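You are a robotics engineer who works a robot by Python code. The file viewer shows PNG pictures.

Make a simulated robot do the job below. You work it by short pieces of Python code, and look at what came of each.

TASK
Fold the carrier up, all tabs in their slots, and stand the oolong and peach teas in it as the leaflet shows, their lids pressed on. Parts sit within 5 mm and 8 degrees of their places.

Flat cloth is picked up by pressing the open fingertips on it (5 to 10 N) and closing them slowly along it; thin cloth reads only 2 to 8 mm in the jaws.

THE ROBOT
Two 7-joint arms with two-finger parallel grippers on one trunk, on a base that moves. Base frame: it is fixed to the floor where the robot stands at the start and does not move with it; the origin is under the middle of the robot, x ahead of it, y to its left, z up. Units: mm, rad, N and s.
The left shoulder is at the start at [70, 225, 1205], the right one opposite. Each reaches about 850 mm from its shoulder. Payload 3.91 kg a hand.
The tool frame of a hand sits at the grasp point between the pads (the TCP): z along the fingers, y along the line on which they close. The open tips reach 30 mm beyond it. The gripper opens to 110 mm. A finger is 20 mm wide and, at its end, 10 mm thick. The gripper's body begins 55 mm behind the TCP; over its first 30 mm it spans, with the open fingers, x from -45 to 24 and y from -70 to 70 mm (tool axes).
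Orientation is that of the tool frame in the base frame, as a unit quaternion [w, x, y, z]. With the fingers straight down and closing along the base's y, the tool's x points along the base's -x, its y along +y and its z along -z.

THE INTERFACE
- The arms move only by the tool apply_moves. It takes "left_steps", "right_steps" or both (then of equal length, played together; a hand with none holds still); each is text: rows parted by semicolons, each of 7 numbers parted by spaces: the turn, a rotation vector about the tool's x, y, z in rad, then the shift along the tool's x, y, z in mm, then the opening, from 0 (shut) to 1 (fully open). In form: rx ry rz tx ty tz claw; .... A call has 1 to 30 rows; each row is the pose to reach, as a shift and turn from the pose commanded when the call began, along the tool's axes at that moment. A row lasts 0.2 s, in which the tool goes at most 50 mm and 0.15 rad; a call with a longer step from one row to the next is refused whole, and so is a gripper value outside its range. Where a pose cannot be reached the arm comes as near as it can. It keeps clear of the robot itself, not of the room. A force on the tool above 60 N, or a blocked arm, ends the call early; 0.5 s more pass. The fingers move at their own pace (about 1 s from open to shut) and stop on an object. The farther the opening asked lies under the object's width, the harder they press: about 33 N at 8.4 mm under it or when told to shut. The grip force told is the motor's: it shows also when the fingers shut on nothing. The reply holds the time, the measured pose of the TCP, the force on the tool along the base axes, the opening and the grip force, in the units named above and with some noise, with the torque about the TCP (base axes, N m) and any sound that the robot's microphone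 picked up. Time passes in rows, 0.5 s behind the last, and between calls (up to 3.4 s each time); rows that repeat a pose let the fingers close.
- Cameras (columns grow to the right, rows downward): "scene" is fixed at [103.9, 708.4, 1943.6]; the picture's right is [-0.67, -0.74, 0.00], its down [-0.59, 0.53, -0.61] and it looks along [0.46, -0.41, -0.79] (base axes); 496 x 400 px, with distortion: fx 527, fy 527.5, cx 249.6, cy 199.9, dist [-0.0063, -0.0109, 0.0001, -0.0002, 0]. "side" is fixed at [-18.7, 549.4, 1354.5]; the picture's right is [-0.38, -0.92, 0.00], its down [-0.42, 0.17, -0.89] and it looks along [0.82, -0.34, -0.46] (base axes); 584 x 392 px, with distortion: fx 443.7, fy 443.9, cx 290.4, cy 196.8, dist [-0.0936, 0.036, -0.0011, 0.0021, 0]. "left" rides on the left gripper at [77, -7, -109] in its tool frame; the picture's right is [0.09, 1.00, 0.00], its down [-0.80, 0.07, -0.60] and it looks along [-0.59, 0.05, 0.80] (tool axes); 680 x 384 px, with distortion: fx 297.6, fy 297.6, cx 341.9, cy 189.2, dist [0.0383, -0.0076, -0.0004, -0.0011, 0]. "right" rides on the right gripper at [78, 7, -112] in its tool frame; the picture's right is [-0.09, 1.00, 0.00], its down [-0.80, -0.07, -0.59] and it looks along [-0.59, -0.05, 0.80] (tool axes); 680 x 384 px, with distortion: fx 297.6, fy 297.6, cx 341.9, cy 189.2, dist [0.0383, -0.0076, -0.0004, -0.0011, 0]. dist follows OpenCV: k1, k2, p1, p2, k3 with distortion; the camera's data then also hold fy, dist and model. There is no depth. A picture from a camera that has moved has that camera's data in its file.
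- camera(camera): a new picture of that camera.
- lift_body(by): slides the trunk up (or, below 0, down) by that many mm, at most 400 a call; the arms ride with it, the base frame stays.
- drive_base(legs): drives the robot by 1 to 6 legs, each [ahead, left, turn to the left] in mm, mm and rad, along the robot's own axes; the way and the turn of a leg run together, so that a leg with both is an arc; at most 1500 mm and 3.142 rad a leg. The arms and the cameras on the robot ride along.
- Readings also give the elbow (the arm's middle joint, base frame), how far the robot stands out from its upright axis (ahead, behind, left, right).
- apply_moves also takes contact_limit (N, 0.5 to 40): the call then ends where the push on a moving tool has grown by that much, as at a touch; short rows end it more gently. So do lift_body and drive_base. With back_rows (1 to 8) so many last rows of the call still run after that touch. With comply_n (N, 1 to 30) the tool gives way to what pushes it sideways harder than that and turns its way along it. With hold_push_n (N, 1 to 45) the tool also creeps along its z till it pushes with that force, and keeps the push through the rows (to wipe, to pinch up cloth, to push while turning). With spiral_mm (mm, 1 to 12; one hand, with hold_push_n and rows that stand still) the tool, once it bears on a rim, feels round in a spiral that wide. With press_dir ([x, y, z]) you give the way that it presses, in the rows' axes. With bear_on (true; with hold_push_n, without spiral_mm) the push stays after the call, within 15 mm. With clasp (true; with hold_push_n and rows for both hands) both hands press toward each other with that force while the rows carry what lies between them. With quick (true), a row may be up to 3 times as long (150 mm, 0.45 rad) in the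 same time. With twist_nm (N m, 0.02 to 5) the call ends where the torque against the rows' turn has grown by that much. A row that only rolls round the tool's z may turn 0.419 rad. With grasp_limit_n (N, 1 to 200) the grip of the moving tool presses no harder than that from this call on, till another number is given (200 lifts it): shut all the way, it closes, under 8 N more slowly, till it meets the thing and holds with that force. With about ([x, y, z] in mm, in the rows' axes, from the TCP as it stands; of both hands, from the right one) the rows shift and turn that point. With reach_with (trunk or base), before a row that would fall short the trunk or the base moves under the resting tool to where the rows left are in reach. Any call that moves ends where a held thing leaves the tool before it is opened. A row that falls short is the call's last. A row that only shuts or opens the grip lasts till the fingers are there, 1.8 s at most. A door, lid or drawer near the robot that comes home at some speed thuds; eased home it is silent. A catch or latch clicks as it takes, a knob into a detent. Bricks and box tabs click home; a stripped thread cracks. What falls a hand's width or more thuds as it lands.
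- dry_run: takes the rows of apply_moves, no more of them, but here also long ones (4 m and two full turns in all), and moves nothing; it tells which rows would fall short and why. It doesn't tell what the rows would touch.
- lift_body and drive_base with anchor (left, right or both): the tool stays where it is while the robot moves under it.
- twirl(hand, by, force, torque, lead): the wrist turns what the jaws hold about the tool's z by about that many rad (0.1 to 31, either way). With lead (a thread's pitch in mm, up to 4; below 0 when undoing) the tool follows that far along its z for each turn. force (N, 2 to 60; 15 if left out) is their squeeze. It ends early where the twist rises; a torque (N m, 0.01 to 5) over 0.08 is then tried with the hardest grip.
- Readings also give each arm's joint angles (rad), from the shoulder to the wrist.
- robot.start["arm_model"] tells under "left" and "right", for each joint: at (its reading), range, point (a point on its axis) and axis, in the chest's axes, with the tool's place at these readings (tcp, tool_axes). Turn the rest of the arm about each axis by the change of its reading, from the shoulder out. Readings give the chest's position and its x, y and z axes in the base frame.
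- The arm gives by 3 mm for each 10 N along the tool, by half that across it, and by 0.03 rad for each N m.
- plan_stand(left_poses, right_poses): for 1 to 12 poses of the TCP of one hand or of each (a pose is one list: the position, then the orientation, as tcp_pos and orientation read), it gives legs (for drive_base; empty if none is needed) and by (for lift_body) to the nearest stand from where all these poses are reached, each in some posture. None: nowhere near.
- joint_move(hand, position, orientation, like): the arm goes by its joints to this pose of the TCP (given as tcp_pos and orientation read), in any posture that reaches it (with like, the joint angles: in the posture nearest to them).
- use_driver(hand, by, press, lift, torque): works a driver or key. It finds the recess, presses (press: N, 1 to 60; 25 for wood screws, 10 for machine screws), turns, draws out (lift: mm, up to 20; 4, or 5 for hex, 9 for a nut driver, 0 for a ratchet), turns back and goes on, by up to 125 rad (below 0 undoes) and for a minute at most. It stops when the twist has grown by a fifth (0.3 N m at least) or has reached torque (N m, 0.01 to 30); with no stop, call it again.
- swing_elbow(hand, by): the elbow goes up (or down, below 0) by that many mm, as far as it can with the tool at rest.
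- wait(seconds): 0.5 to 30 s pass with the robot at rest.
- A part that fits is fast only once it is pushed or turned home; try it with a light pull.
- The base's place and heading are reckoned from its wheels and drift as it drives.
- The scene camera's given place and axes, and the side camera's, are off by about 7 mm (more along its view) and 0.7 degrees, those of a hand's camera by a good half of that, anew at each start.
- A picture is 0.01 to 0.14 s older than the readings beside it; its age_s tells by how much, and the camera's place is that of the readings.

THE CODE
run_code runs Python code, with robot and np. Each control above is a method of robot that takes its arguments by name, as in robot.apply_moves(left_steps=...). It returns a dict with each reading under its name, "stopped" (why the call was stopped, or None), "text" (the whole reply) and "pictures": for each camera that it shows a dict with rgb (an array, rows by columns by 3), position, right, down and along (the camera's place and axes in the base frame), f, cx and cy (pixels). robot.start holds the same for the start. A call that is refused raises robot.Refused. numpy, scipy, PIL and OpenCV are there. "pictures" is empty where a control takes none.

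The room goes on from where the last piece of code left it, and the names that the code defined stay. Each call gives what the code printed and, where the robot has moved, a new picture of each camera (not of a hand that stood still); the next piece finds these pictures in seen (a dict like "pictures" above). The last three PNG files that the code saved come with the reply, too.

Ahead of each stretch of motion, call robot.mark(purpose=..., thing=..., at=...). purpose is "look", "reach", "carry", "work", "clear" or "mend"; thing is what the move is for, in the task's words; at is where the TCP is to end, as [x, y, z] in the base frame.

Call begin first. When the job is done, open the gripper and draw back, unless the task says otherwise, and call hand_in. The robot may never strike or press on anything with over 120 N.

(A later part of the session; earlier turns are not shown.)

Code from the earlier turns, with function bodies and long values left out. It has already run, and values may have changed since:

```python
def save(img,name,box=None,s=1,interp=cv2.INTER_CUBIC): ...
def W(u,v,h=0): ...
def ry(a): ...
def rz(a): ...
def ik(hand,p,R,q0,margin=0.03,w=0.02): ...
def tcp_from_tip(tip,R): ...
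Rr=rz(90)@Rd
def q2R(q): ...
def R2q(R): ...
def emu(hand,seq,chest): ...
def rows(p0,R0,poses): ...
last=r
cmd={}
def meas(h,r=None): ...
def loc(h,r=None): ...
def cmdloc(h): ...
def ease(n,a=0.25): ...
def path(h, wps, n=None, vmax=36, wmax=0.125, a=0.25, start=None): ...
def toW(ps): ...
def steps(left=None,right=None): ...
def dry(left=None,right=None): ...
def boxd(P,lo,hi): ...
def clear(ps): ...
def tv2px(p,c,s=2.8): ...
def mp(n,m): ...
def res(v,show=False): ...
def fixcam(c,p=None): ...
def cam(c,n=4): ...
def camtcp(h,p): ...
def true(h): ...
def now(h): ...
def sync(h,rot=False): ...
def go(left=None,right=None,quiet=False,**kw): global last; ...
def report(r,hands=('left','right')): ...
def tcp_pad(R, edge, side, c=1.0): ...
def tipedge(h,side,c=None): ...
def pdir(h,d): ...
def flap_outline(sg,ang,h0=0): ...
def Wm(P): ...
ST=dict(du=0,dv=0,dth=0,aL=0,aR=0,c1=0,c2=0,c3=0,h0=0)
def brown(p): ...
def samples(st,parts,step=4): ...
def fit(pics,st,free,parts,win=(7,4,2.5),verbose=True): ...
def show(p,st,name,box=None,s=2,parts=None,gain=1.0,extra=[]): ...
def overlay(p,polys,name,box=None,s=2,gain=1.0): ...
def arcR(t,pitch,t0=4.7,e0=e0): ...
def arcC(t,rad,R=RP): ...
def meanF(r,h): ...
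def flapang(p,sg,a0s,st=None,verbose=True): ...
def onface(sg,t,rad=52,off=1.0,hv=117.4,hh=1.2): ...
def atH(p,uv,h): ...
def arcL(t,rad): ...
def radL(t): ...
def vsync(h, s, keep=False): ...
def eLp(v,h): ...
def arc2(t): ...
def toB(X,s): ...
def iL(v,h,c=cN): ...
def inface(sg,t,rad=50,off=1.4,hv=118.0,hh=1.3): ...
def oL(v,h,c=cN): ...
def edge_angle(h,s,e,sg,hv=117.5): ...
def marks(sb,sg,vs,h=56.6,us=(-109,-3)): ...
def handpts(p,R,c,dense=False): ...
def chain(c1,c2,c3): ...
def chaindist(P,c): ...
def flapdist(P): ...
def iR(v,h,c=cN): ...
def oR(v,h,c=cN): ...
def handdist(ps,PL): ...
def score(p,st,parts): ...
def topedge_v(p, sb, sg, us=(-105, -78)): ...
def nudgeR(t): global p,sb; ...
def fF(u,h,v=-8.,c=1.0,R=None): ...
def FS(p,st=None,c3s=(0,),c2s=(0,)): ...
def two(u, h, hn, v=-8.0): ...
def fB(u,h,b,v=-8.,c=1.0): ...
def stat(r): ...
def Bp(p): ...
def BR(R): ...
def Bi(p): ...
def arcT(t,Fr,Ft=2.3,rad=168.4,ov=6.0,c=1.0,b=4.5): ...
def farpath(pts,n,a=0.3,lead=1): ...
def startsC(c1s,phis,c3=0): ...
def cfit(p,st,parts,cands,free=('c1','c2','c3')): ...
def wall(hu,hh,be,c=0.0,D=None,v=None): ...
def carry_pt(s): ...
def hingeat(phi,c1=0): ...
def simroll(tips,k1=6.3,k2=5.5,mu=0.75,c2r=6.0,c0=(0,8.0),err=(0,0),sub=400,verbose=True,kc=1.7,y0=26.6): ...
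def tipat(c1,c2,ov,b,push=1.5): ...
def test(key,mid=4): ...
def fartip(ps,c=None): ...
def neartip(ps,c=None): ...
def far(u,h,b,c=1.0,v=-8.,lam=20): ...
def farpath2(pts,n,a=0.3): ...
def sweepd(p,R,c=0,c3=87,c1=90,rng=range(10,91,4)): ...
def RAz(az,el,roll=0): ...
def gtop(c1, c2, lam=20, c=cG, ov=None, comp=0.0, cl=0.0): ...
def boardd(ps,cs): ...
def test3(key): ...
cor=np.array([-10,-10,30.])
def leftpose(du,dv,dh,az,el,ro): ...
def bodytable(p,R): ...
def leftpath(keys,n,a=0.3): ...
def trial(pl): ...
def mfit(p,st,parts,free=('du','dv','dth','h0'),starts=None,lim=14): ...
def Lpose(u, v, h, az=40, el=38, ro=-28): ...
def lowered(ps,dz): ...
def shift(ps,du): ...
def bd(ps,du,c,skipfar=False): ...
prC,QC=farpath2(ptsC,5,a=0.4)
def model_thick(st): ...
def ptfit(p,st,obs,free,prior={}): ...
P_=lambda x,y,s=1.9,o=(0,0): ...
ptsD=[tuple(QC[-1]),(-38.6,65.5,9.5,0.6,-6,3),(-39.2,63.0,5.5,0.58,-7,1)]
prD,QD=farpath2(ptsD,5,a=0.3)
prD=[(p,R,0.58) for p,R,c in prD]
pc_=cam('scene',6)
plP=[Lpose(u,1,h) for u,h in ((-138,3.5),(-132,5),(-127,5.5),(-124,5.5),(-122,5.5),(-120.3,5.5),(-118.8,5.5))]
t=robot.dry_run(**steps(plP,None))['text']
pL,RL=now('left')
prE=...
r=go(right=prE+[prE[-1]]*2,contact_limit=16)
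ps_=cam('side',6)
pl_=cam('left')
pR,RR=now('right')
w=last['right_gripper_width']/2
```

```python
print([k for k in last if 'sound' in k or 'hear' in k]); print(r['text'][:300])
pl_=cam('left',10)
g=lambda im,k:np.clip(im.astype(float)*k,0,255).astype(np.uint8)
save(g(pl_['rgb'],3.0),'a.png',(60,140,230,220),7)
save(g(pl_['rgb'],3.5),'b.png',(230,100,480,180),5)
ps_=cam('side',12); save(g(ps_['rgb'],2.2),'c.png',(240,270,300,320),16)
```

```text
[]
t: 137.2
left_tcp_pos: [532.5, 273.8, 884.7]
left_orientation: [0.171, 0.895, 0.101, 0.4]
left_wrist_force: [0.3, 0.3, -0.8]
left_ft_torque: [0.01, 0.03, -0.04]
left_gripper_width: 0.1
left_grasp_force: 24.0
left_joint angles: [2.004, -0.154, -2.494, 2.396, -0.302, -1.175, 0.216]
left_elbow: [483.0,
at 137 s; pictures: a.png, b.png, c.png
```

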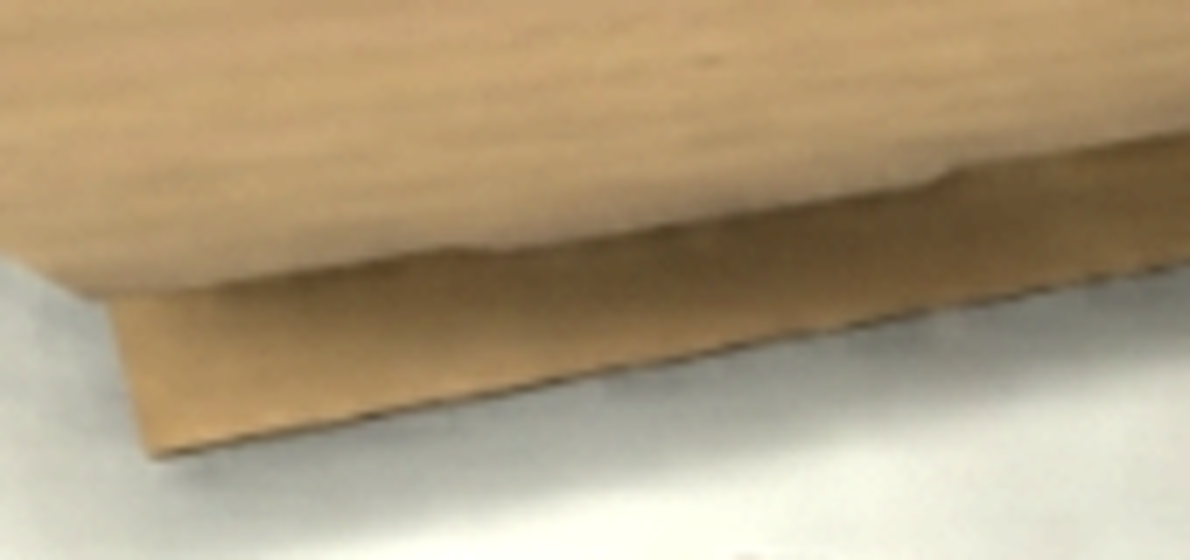

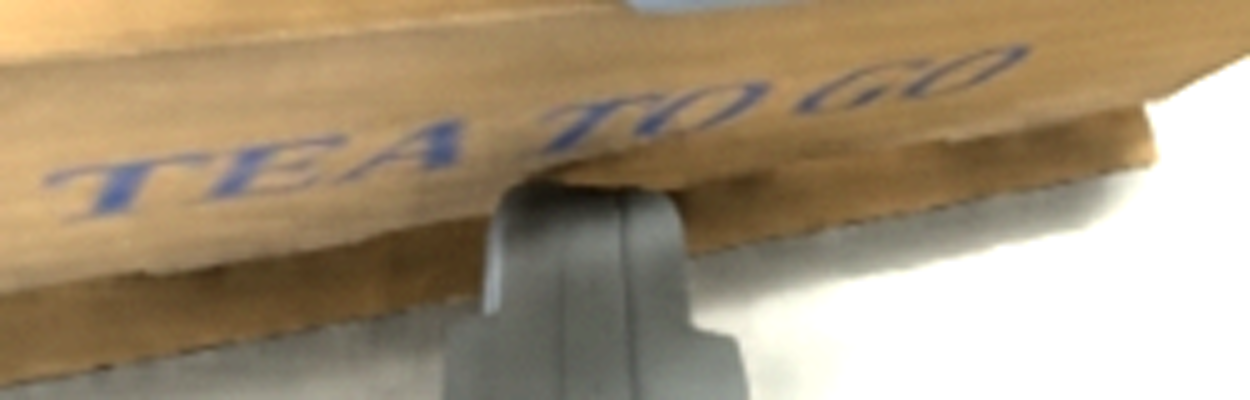

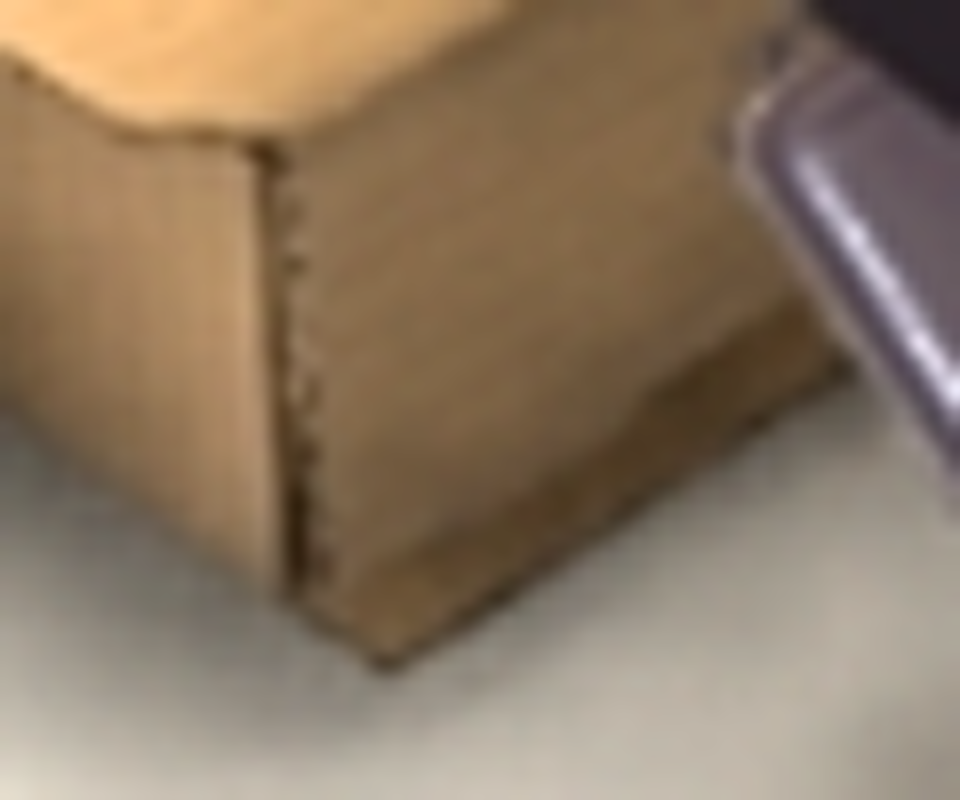

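```python
pLs,RLs=cmdloc('left'); pRs,RRs=cmdloc('right')
dl=[0.5,2,4,5.5,6.5,7,7,7,7,7]
dr=[(-0.3,-1.2),(-0.6,-2),(-0.9,-2.3),(-1.2,-2.6),(-1.4,-3.2),(-1.6,-4.5),(-1.8,-6),(-2,-7.5),(-2,-7.5),(-2,-7.5)]
plF=[(pLs+[d,0,0],RLs,0) for d in dl]; prF=[(pRs+[a,0,b],RRs,0.58) for a,b in dr]
robot.mark(purpose='work',thing='front tabs of the carrier into their slots',at=[float(x) for x in W(*plF[-1][0])])
r=go(left=plF,right=prF)
ps_=cam('side',8); pl_=cam('left',8); pr_=cam('right')
save(g(ps_['rgb'],1.7),'a.png',(200,230,300,320),9)
save(g(pl_['rgb'],2.4),'c.png',(0,40,620,260),1.9)
pR,RR=now('right'); w=last['right_gripper_width']/2; print(Bi(pR+RR@np.array([10,-w,30])),Bi(pR+RR@np.array([10,w,30])))
```

```text
t 139.3 stopped None
left tcp [-136.5    6.6   34.6] cmd [-130.5    8.    35.6] drot [-0.8   1.64 -0.22] F [-5.9  1.5 -0.8] T [0.01 0.05 0.01] w 0.1 g 23.1 elbow [-113.  201.  475.] q [ 2.04 -0.18 -2.52  2.39 -0.26 -1.15  0.22]
right tcp [-69.1   2.5  95.4] cmd [-69.6   1.3  87.2] drot [ 0.19  0.12 -0.37] F [ 3.6 -1.7 19.3] T [-0.07  0.55  0.1 ] w 62.8 g 0.0 elbow [-103. -274.  445.] q [ 1.92  0.35 -1.9   2.02 -1.24  0.19  1.68]
  > left_mean force: [-6.56, -1.51, 0.07]
  > right_mean force: [4.41, -0.62, 18.79]
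[-38.12847018  -6.08667792  65.64375185] [-100.92399578   -5.68025489   65.01384312]
at 139 s; pictures: scene, side, a.png, c.png
```

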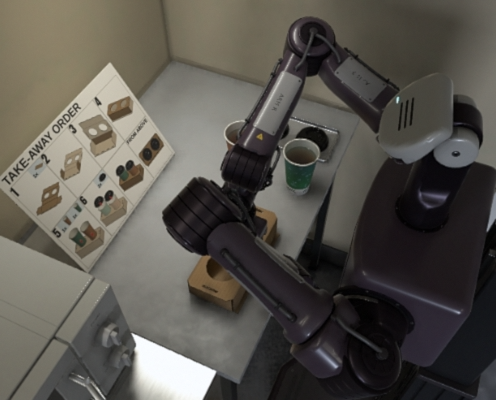

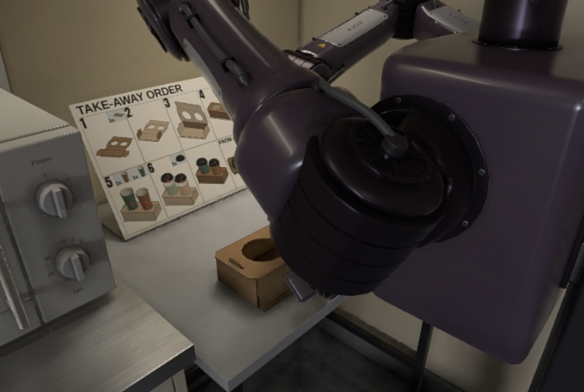

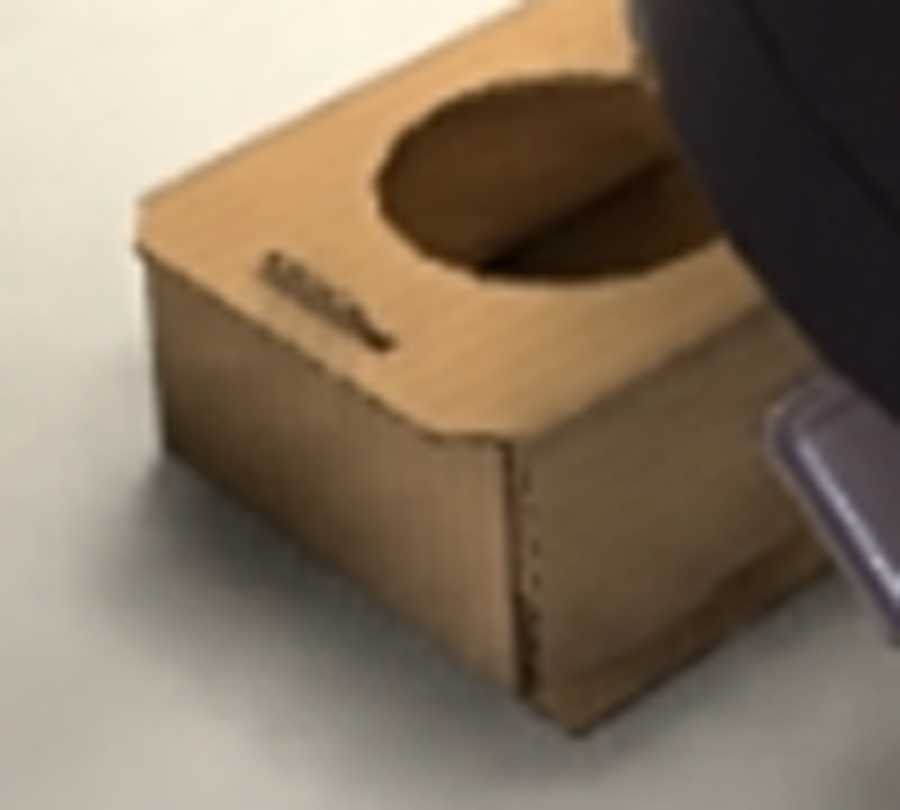

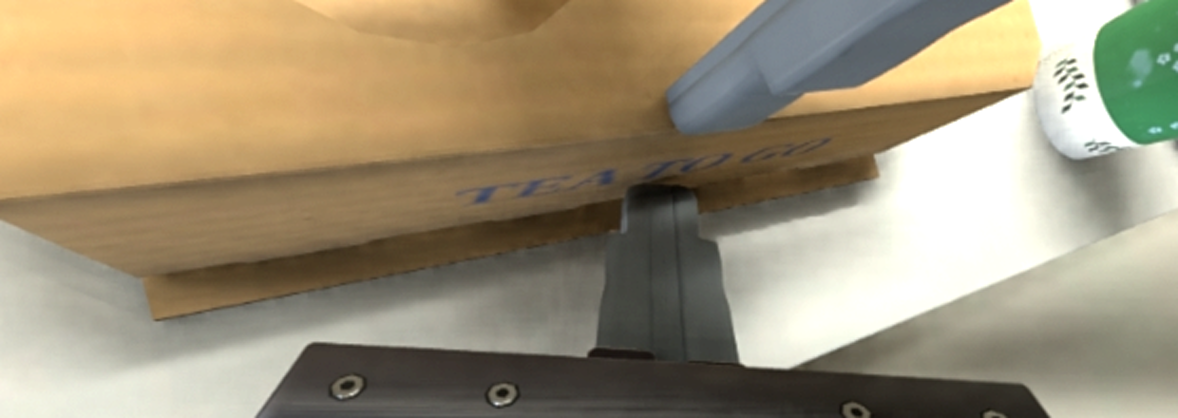

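```python
pRs,RRs=cmdloc('right'); tc=Bi(pRs+RRs@np.array([10,-55*0.58,30])); print(tc)
prG=[far(tc[0]-0.3*s,tc[2]+1.6*s,-0.7+4.7*s,0.58,tc[1],0) for s in (0.3,0.7,1,1,1,1)]
pLs,RLs=cmdloc('left'); plG=[(pLs+[d,0,0],RLs,0) for d in (0,0.5,1.5,2.5,2.5,2.5)]
r=go(left=plG,right=prG)
ps_=cam('side',8); pl_=cam('left',8); pr_=cam('right')
save(g(ps_['rgb'],1.7),'a.png',(200,230,300,320),9)
save(g(pl_['rgb'],2.4),'c.png',(0,40,620,260),1.9)
pR,RR=now('right'); w=last['right_gripper_width']/2; print(Bi(pR+RR@np.array([10,-w,30])),Bi(pR+RR@np.array([10,w,30])))
```

```text
[-37.94346078  -7.19617     57.5802455 ]
t 140.6 stopped None
left tcp [-132.9    9.    34. ] cmd [-128.     8.    35.6] drot [-0.82  1.71 -0.12] F [-5.6  0.2 -1. ] T [-0.01  0.1  -0.03] w 0.1 g 23.6 elbow [-111.  193.  476.] q [ 2.05 -0.19 -2.53  2.39 -0.23 -1.14  0.22]
right tcp [-65.6   2.1  95. ] cmd [-67.3   1.3  91.3] drot [-0.02 -1.42 -0.27] F [ 4.9 -1.5  5.7] T [-0.02 -0.39 -0.01] w 64.3 g 2.3 elbow [-100. -270.  444.] q [ 1.9   0.34 -1.9   1.98 -1.25  0.25  1.64]
  > left_mean force: [-5.36, -1.89, -1.11]
  > right_mean force: [3.74, 0.89, 7.05]
  > heard: click, click, click, click
[-35.54234657  -6.49383902  63.60808764] [-99.77651732  -6.19238221  66.50125762]
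at 141 s; pictures: scene, right, left, side, a.png, c.png
```

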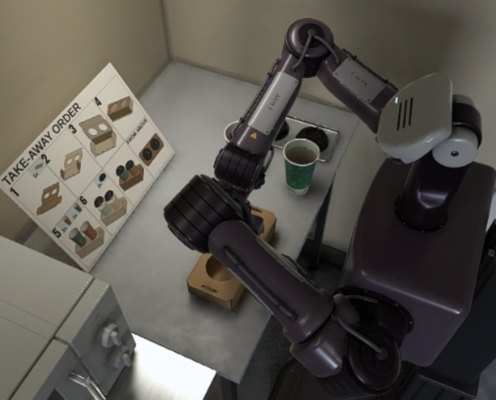

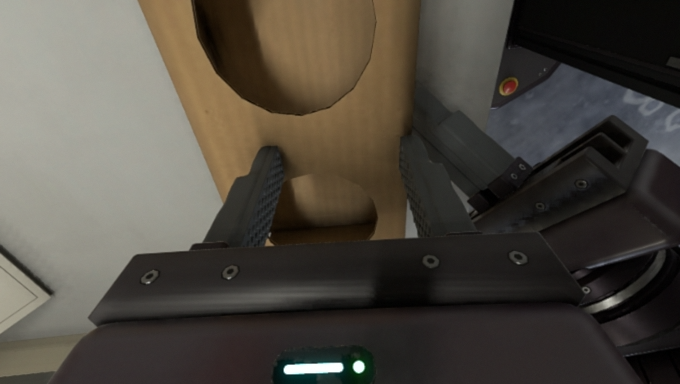

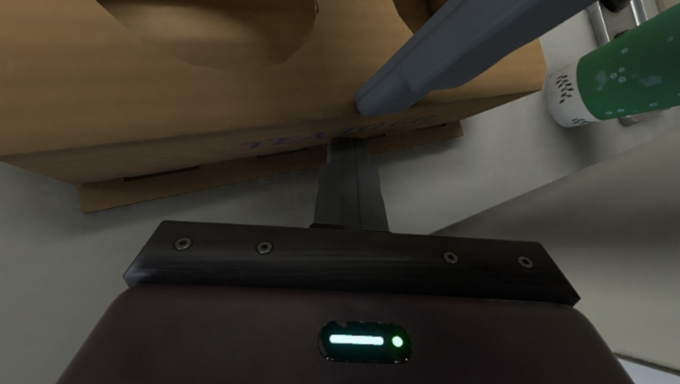

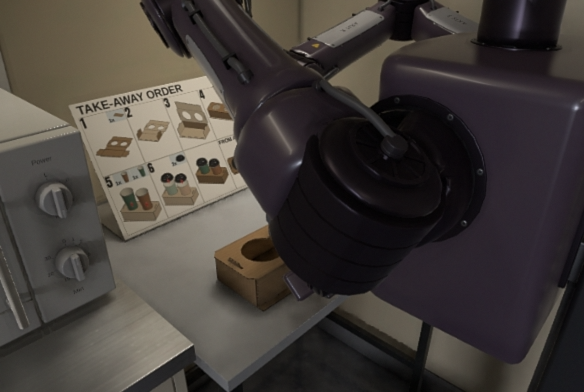

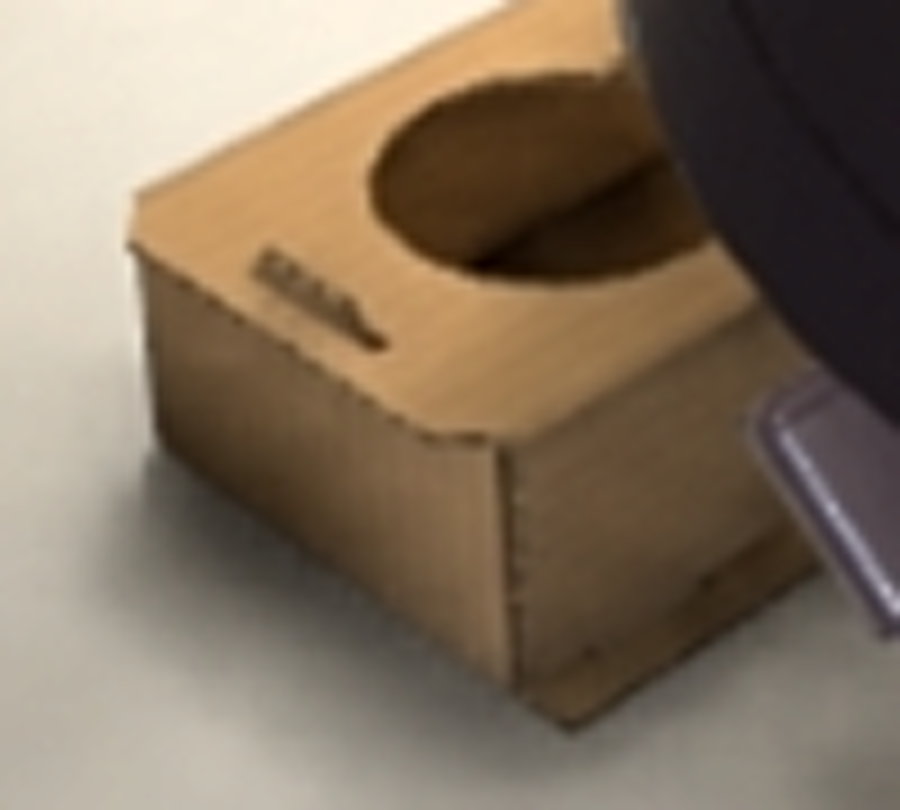

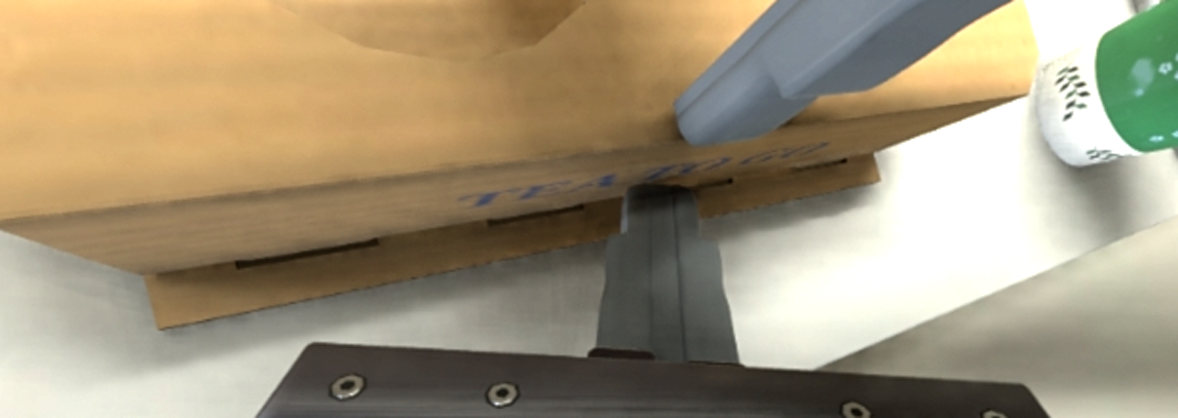

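```python
prH=[far(u,h,b,0.58,-7.2,0) for u,h,b in ((-38,58.5,2.5),(-37.6,57,1),(-37.3,55.3,0.3),(-37.2,54.3,0.2),(-37.2,54.3,0.2),(-37.2,54.3,0.2))]
pLs,RLs=cmdloc('left'); plH=[(pLs+[d,0,0],RLs,0) for d in (0,0,-1,-4,-9,-11)]
robot.mark(purpose='work',thing='tabs of the carrier into their slots',at=[float(x) for x in W(*prH[-1][0])])
r=go(left=plH,right=prH)
ps_=cam('side',10); pl_=cam('left',8); pr_=cam('right'); pc_=cam('scene',10)
save(g(ps_['rgb'],1.7),'a.png',(200,230,300,320),9)
save(g(pc_['rgb'],1.5),'b.png',(180,190,300,320),7)
save(g(pl_['rgb'],2.4),'c.png',(0,40,620,260),1.9)
pR,RR=now('right'); w=last['right_gripper_width']/2; print(Bi(pR+RR@np.array([10,-w,30])),Bi(pR+RR@np.array([10,w,30])))
```

```text
t 142.5 stopped None
left tcp [-141.1    8.1   34.9] cmd [-139.     8.    35.6] drot [-0.95  1.13  0.09] F [-0.8 -0.2 -0.8] T [-0.01  0.01  0.02] w 0.1 g 23.2 elbow [-104.  206.  461.] q [ 1.99 -0.14 -2.49  2.4  -0.31 -1.18  0.21]
right tcp [-67.1   2.2  93.9] cmd [-68.4   1.3  84.4] drot [ 0.36  0.13 -0.26] F [ 2.   1.3 21.3] T [-0.01  0.29 -0.02] w 62.9 g 0.1 elbow [-101. -271.  446.] q [ 1.9   0.35 -1.9   2.01 -1.24  0.2   1.66]
[-36.49469628  -6.22559916  63.6316258 ] [-99.39296215  -5.94250251  64.00311743]
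at 143 s; pictures: scene, left, side, a.png, b.png, c.png
```

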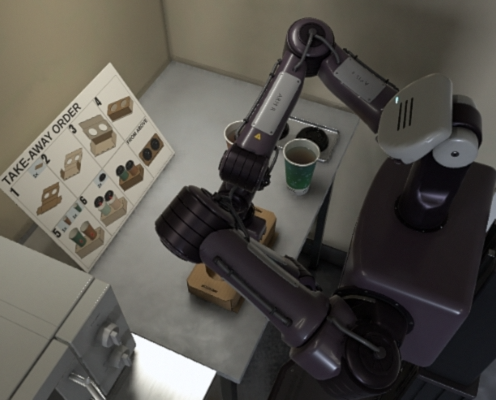

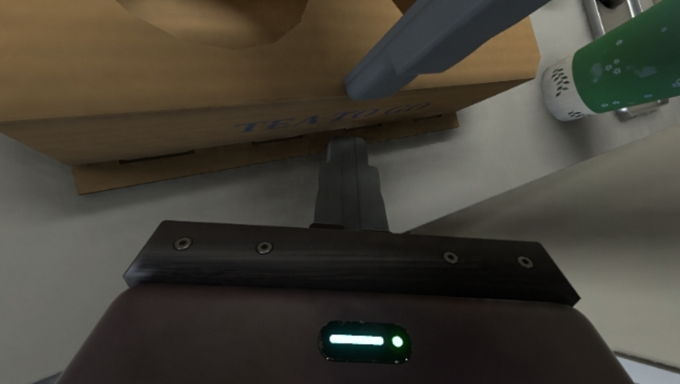

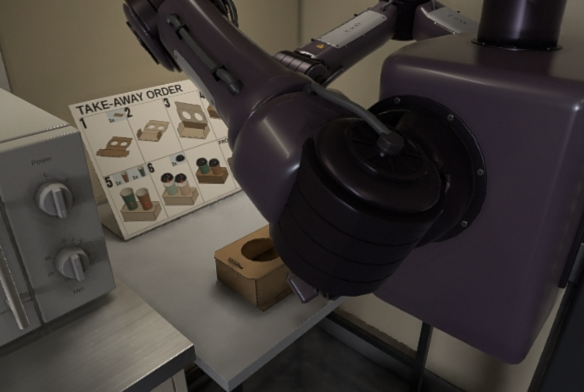

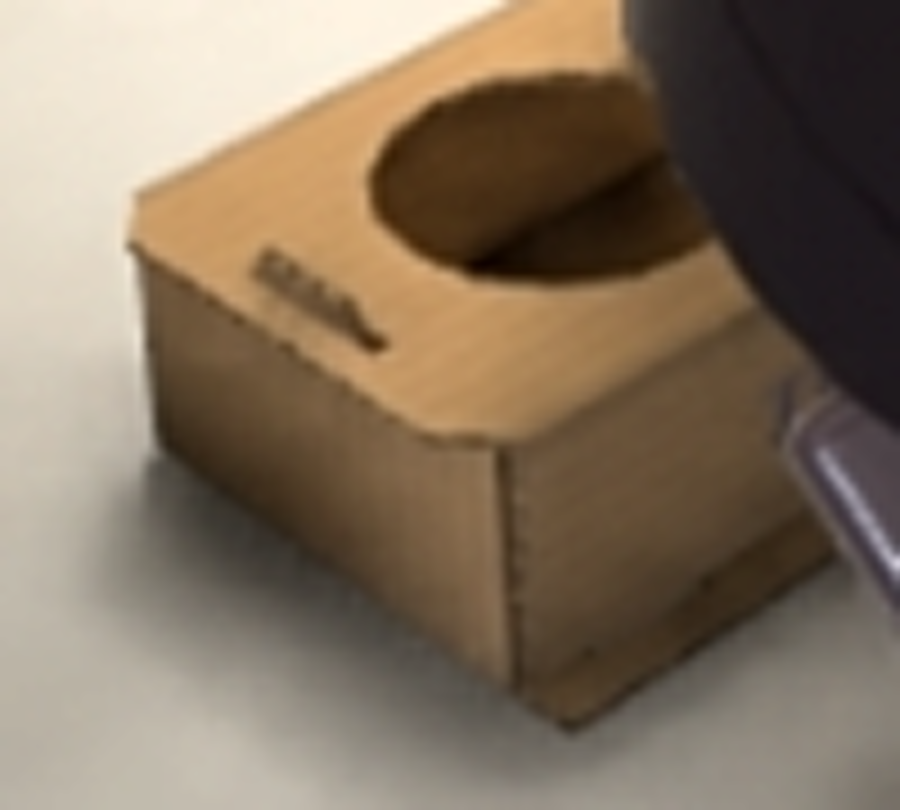

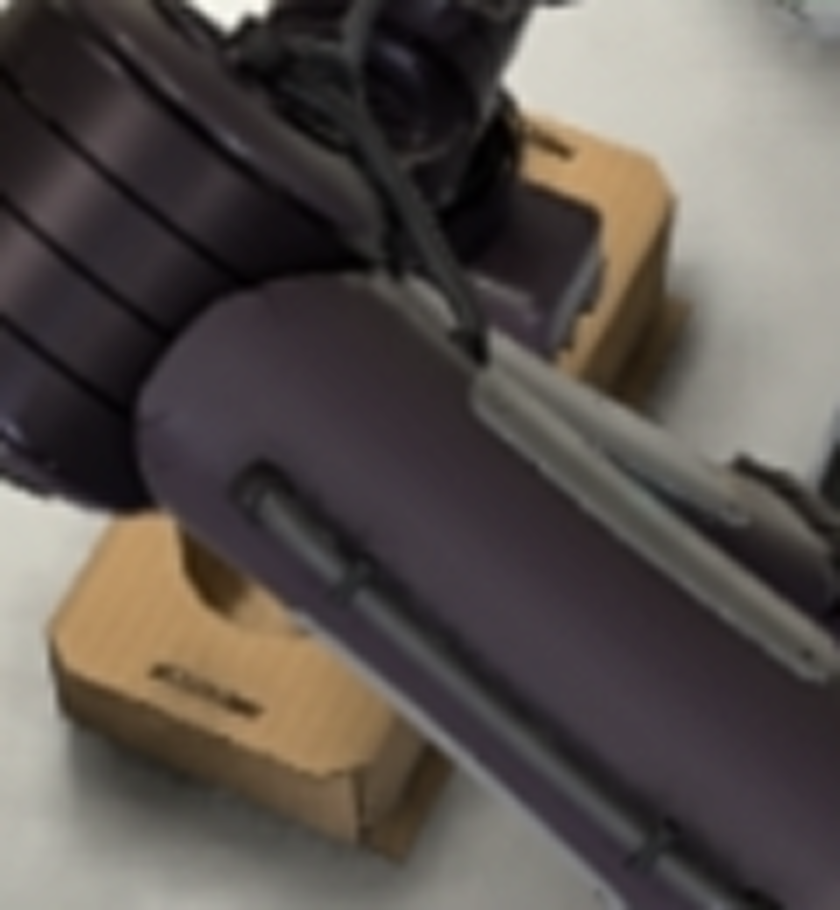

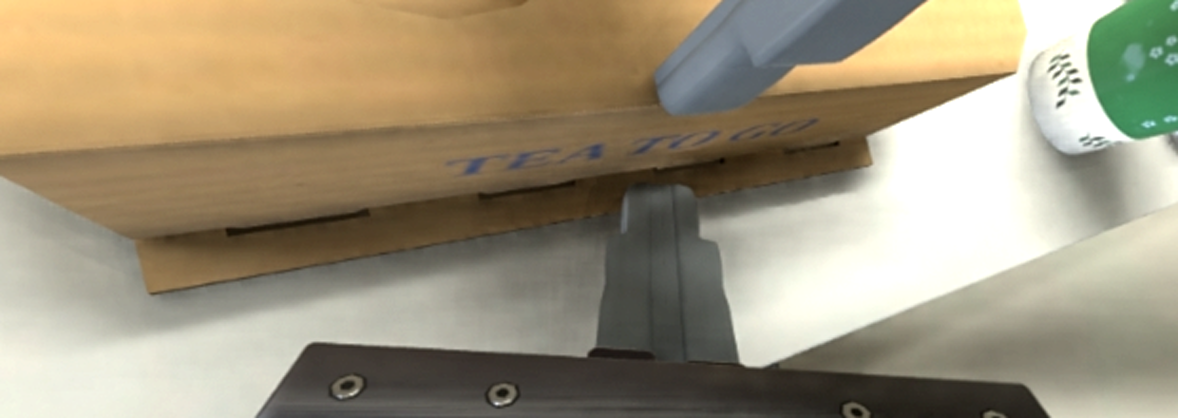

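```python
print(Rr.round(2))
ST.update(du=3.5,dv=-2,dth=-0.3)
G=np.array([-107.,-280]); Oc=np.array([54.,-281]); HL=Bp([-55.6,55.9,0])[:2]; HR=Bp([-55.6,-55.9,0])[:2]; L1=np.array([-90.,-455]); L2=np.array([35.,-455])
def P3(xy,h,R=None,c=1.0): return (np.array([xy[0],xy[1],h],float),Rr if R is None else R,c)
def seqs(dz):
    s1=[P3(HR,200),P3(G,215),P3(G,137),P3(G,222),P3((G+HL)/2,225),P3(HL,222),P3(HL,140),P3(HL,195),P3(Oc,205),P3(Oc,137),P3(Oc,222),P3(HR,222),P3(HR,140),P3(HR,195)]
    s2=[P3((-40,-300),215),P3(L1,150),P3(L1,34),P3(L1,190),P3((-70,-250),215),P3(HL,200),P3(HL,168),P3(HL,210),P3((0,-300),215),P3(L2,150),P3(L2,34),P3(L2,190),P3((0,-250),215),P3(HR,200),P3(HR,168)]
    return lowered(s1,dz),lowered(s2,dz)
for dz in (60,100,140):
    a,b=seqs(dz)
    for nm,s in (('cups',a[:7]),('cup2',a[:2]+a[8:]),('lid1',b[:7]),('lid2',b[8:])):
        try: print(dz,nm,robot.dry_run(**steps(None,s))['text'][:230])
        except robot.Refused as e: print(dz,nm,'refused',e)
```

```text
[[-0. -1.  0.]
 [-1.  0.  0.]
 [ 0.  0. -1.]]
60 cups right hand would fall short: row 2, 4 (row 2: joint 3, 5 at its end (1 is at the shoulder); short by 9.0 mm and 0.0 rad; another posture of the arm reaches the last pose; with reach_with the robot looks for a place from which the 
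60 cup2 right hand would fall short: row 2 (row 2: joint 3, 5 at its end (1 is at the shoulder); short by 9.0 mm and 0.0 rad; another posture of the arm reaches the last pose; with reach_with the robot looks for a place from which the row
60 lid1 right hand would fall short: row 2, 3, 6, 7 (row 2: joint 3, 5 at its end (1 is at the shoulder); short by 129.0 mm and 0.0 rad; another posture of the arm reaches the last pose; with reach_with the robot looks for a place from wh
60 lid2 every row is in reach
100 cups every row is in reach
100 cup2 every row is in reach
100 lid1 right hand would fall short: row 2, 6, 7 (row 2: joint 3, 5 at its end (1 is at the shoulder); short by 67.0 mm and 0.0 rad; another posture of the arm reaches the last pose; with reach_with the robot looks for a place from which 
100 lid2 every row is in reach
140 cups every row is in reach
140 cup2 every row is in reach
140 lid1 every row is in reach
140 lid2 every row is in reach
at 143 s; pictures: scene, side
```

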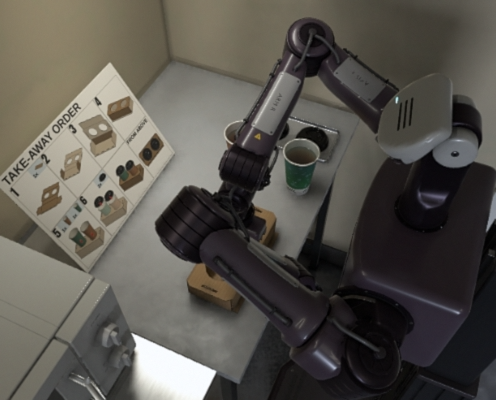

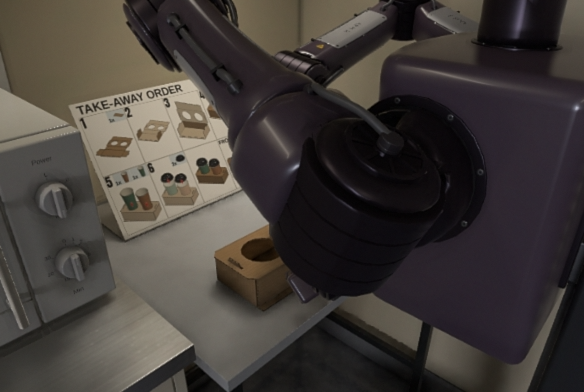

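```python
pR=cmdloc('right')[0]
robot.mark(purpose='clear',thing='carrier',at=[float(x) for x in W(*(pR+[0,0,150]))])
r=robot.lift_body(by=150); last={**last,**r}
for h in ('left','right'): cmd[h]=(cmd[h][0]+np.array([0,0,150.]),cmd[h][1])
report(r)
ps_=cam('side',10); pl_=cam('left',6); pr_=cam('right',6); pc_=cam('scene',10)
save(g(ps_['rgb'],1.7),'a.png',(200,200,350,330),7)
save(g(pr_['rgb'],1.3),'b.png',None,1.7)
save(g(pl_['rgb'],1.5),'c.png',None,1.7)
```

```text
t 144.9 stopped None
left tcp [-140.3    8.2  184.9] cmd [-139.     8.   185.6] drot [-0.98  1.19  0.  ] F [ 1.1 -0.  -0.1] T [ 0.02 -0.01 -0.03] w 0.1 g 23.9 elbow [-103.  209.  610.] q [ 1.99 -0.14 -2.48  2.4  -0.32 -1.18  0.21]
right tcp [-69.    0.8 234.5] cmd [-68.4   1.3 234.4] drot [ 0.07 -0.05 -0.23] F [-0.3 -0.3 -0.3] T [-0.01  0.03  0.02] w 63.2 g 0.0 elbow [-102. -271.  590.] q [ 1.9   0.34 -1.92  2.02 -1.23  0.18  1.67]
at 145 s; pictures: scene, right, left, side, a.png, b.png, c.png
```

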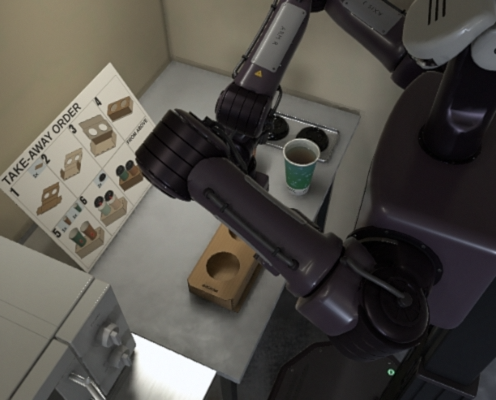

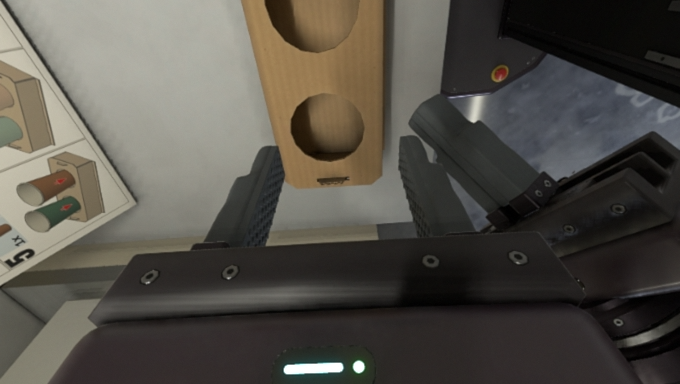

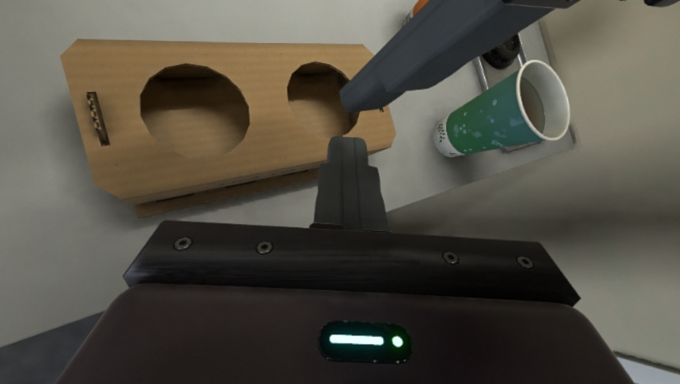

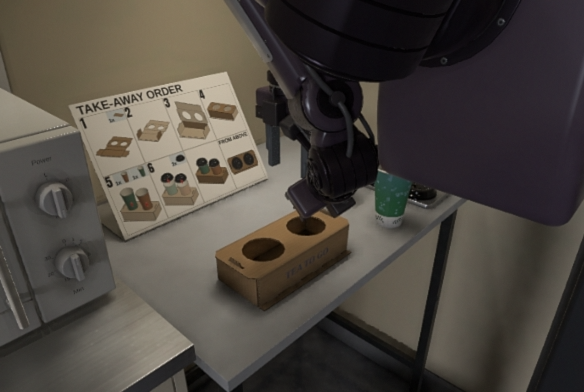

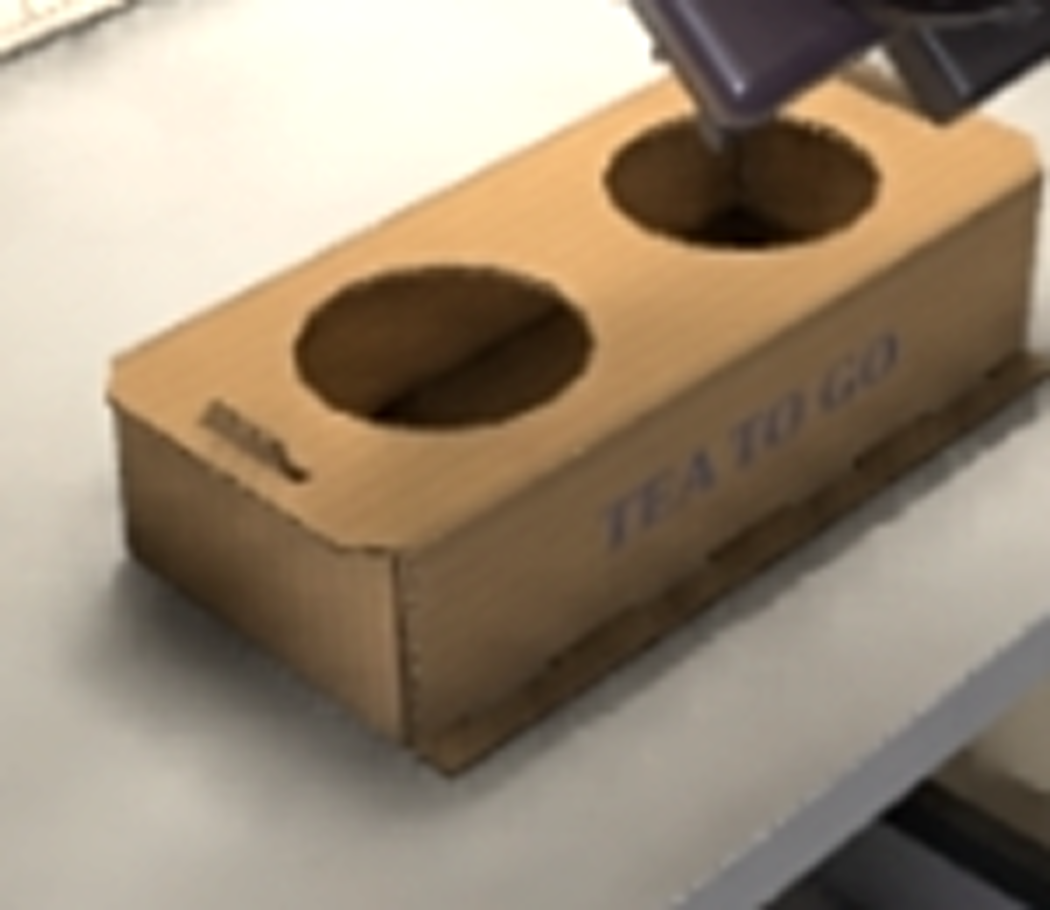

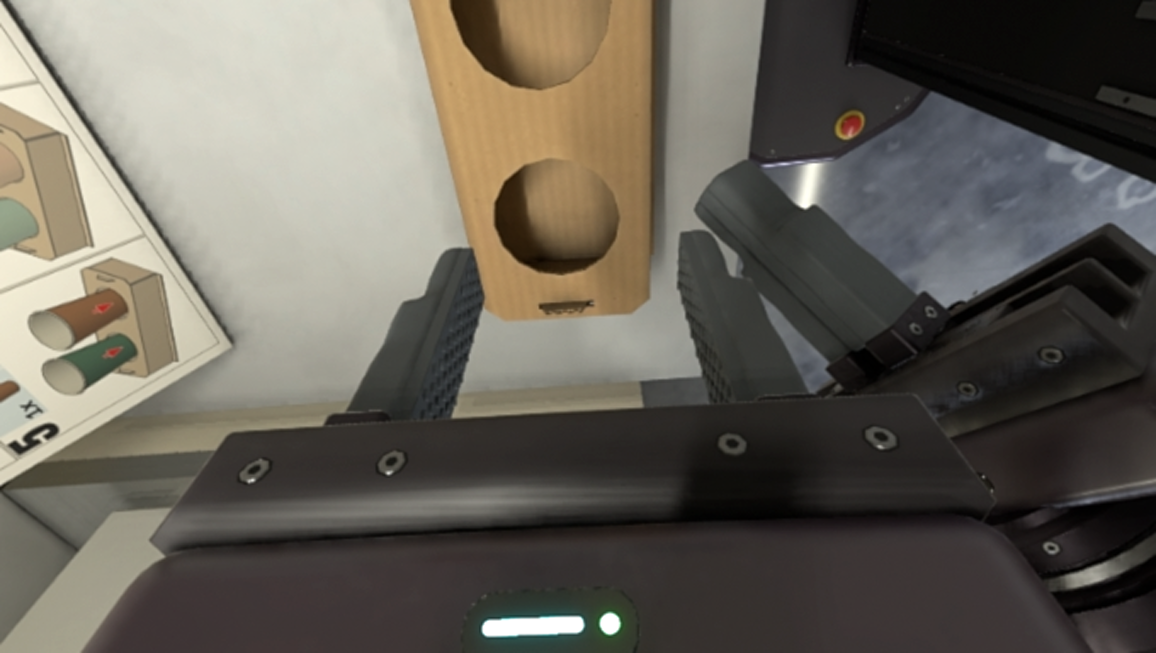

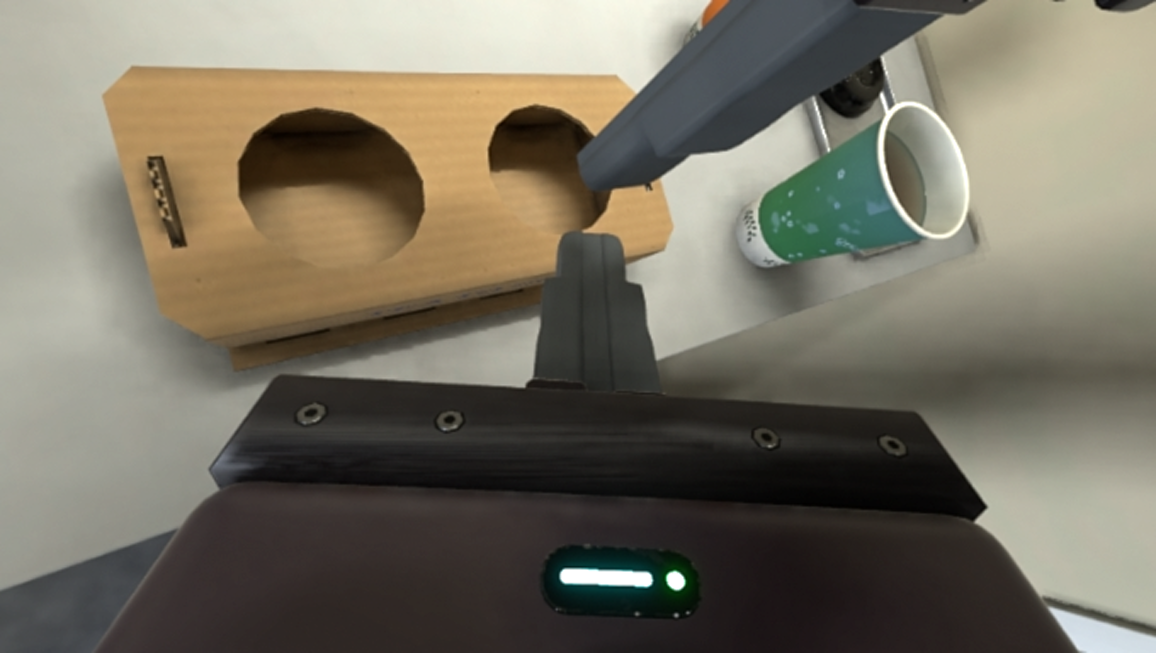

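```python
bx={**ST,'c1':90,'c2':90,'c3':90,'h0':0.0,'pit':0}
cR_=mfit(pr_,bx,['holeL','holeR','topL','k2','k3'],starts=[dict(),dict(du=2),dict(du=-2),dict(dv=3),dict(dv=-3)])
cR2=fit([pr_],{**cR_,'h0':0.3},['du','dv','dth'],['holeL','holeR','topL','k2','k3'])
cL_=mfit(pl_,bx,['holeL','holeR','topL','topR','k2','k3','lip'],starts=[dict(),dict(du=2),dict(du=-2),dict(dv=3),dict(dv=-3),dict(h0=-3,dv=-3)])
show(pr_,cR2,'b.png',(220,0,420,210),5,gain=1.3,parts=['holeL','holeR','topL','k2','k3','tslotL'])
show(pl_,cL_,'c.png',(40,20,420,230),3,gain=1.4,parts=['holeL','holeR','topL','topR','k2','k3','tslotL','lip'])
save(g(pc_['rgb'],1.3),'a.png',(240,100,350,205),9)
```

```text
mfit {'du': 1.79, 'dv': -12.68, 'dth': -0.94, 'h0': 6.16} 12.2
{'du': 3.55, 'dv': -8.45, 'dth': -0.76} n 129 med 0.23
mfit {'du': 4.53, 'dv': -8.13, 'dth': -0.74, 'h0': -3.21} 16.5
at 145 s; pictures: b.png, c.png, a.png
```

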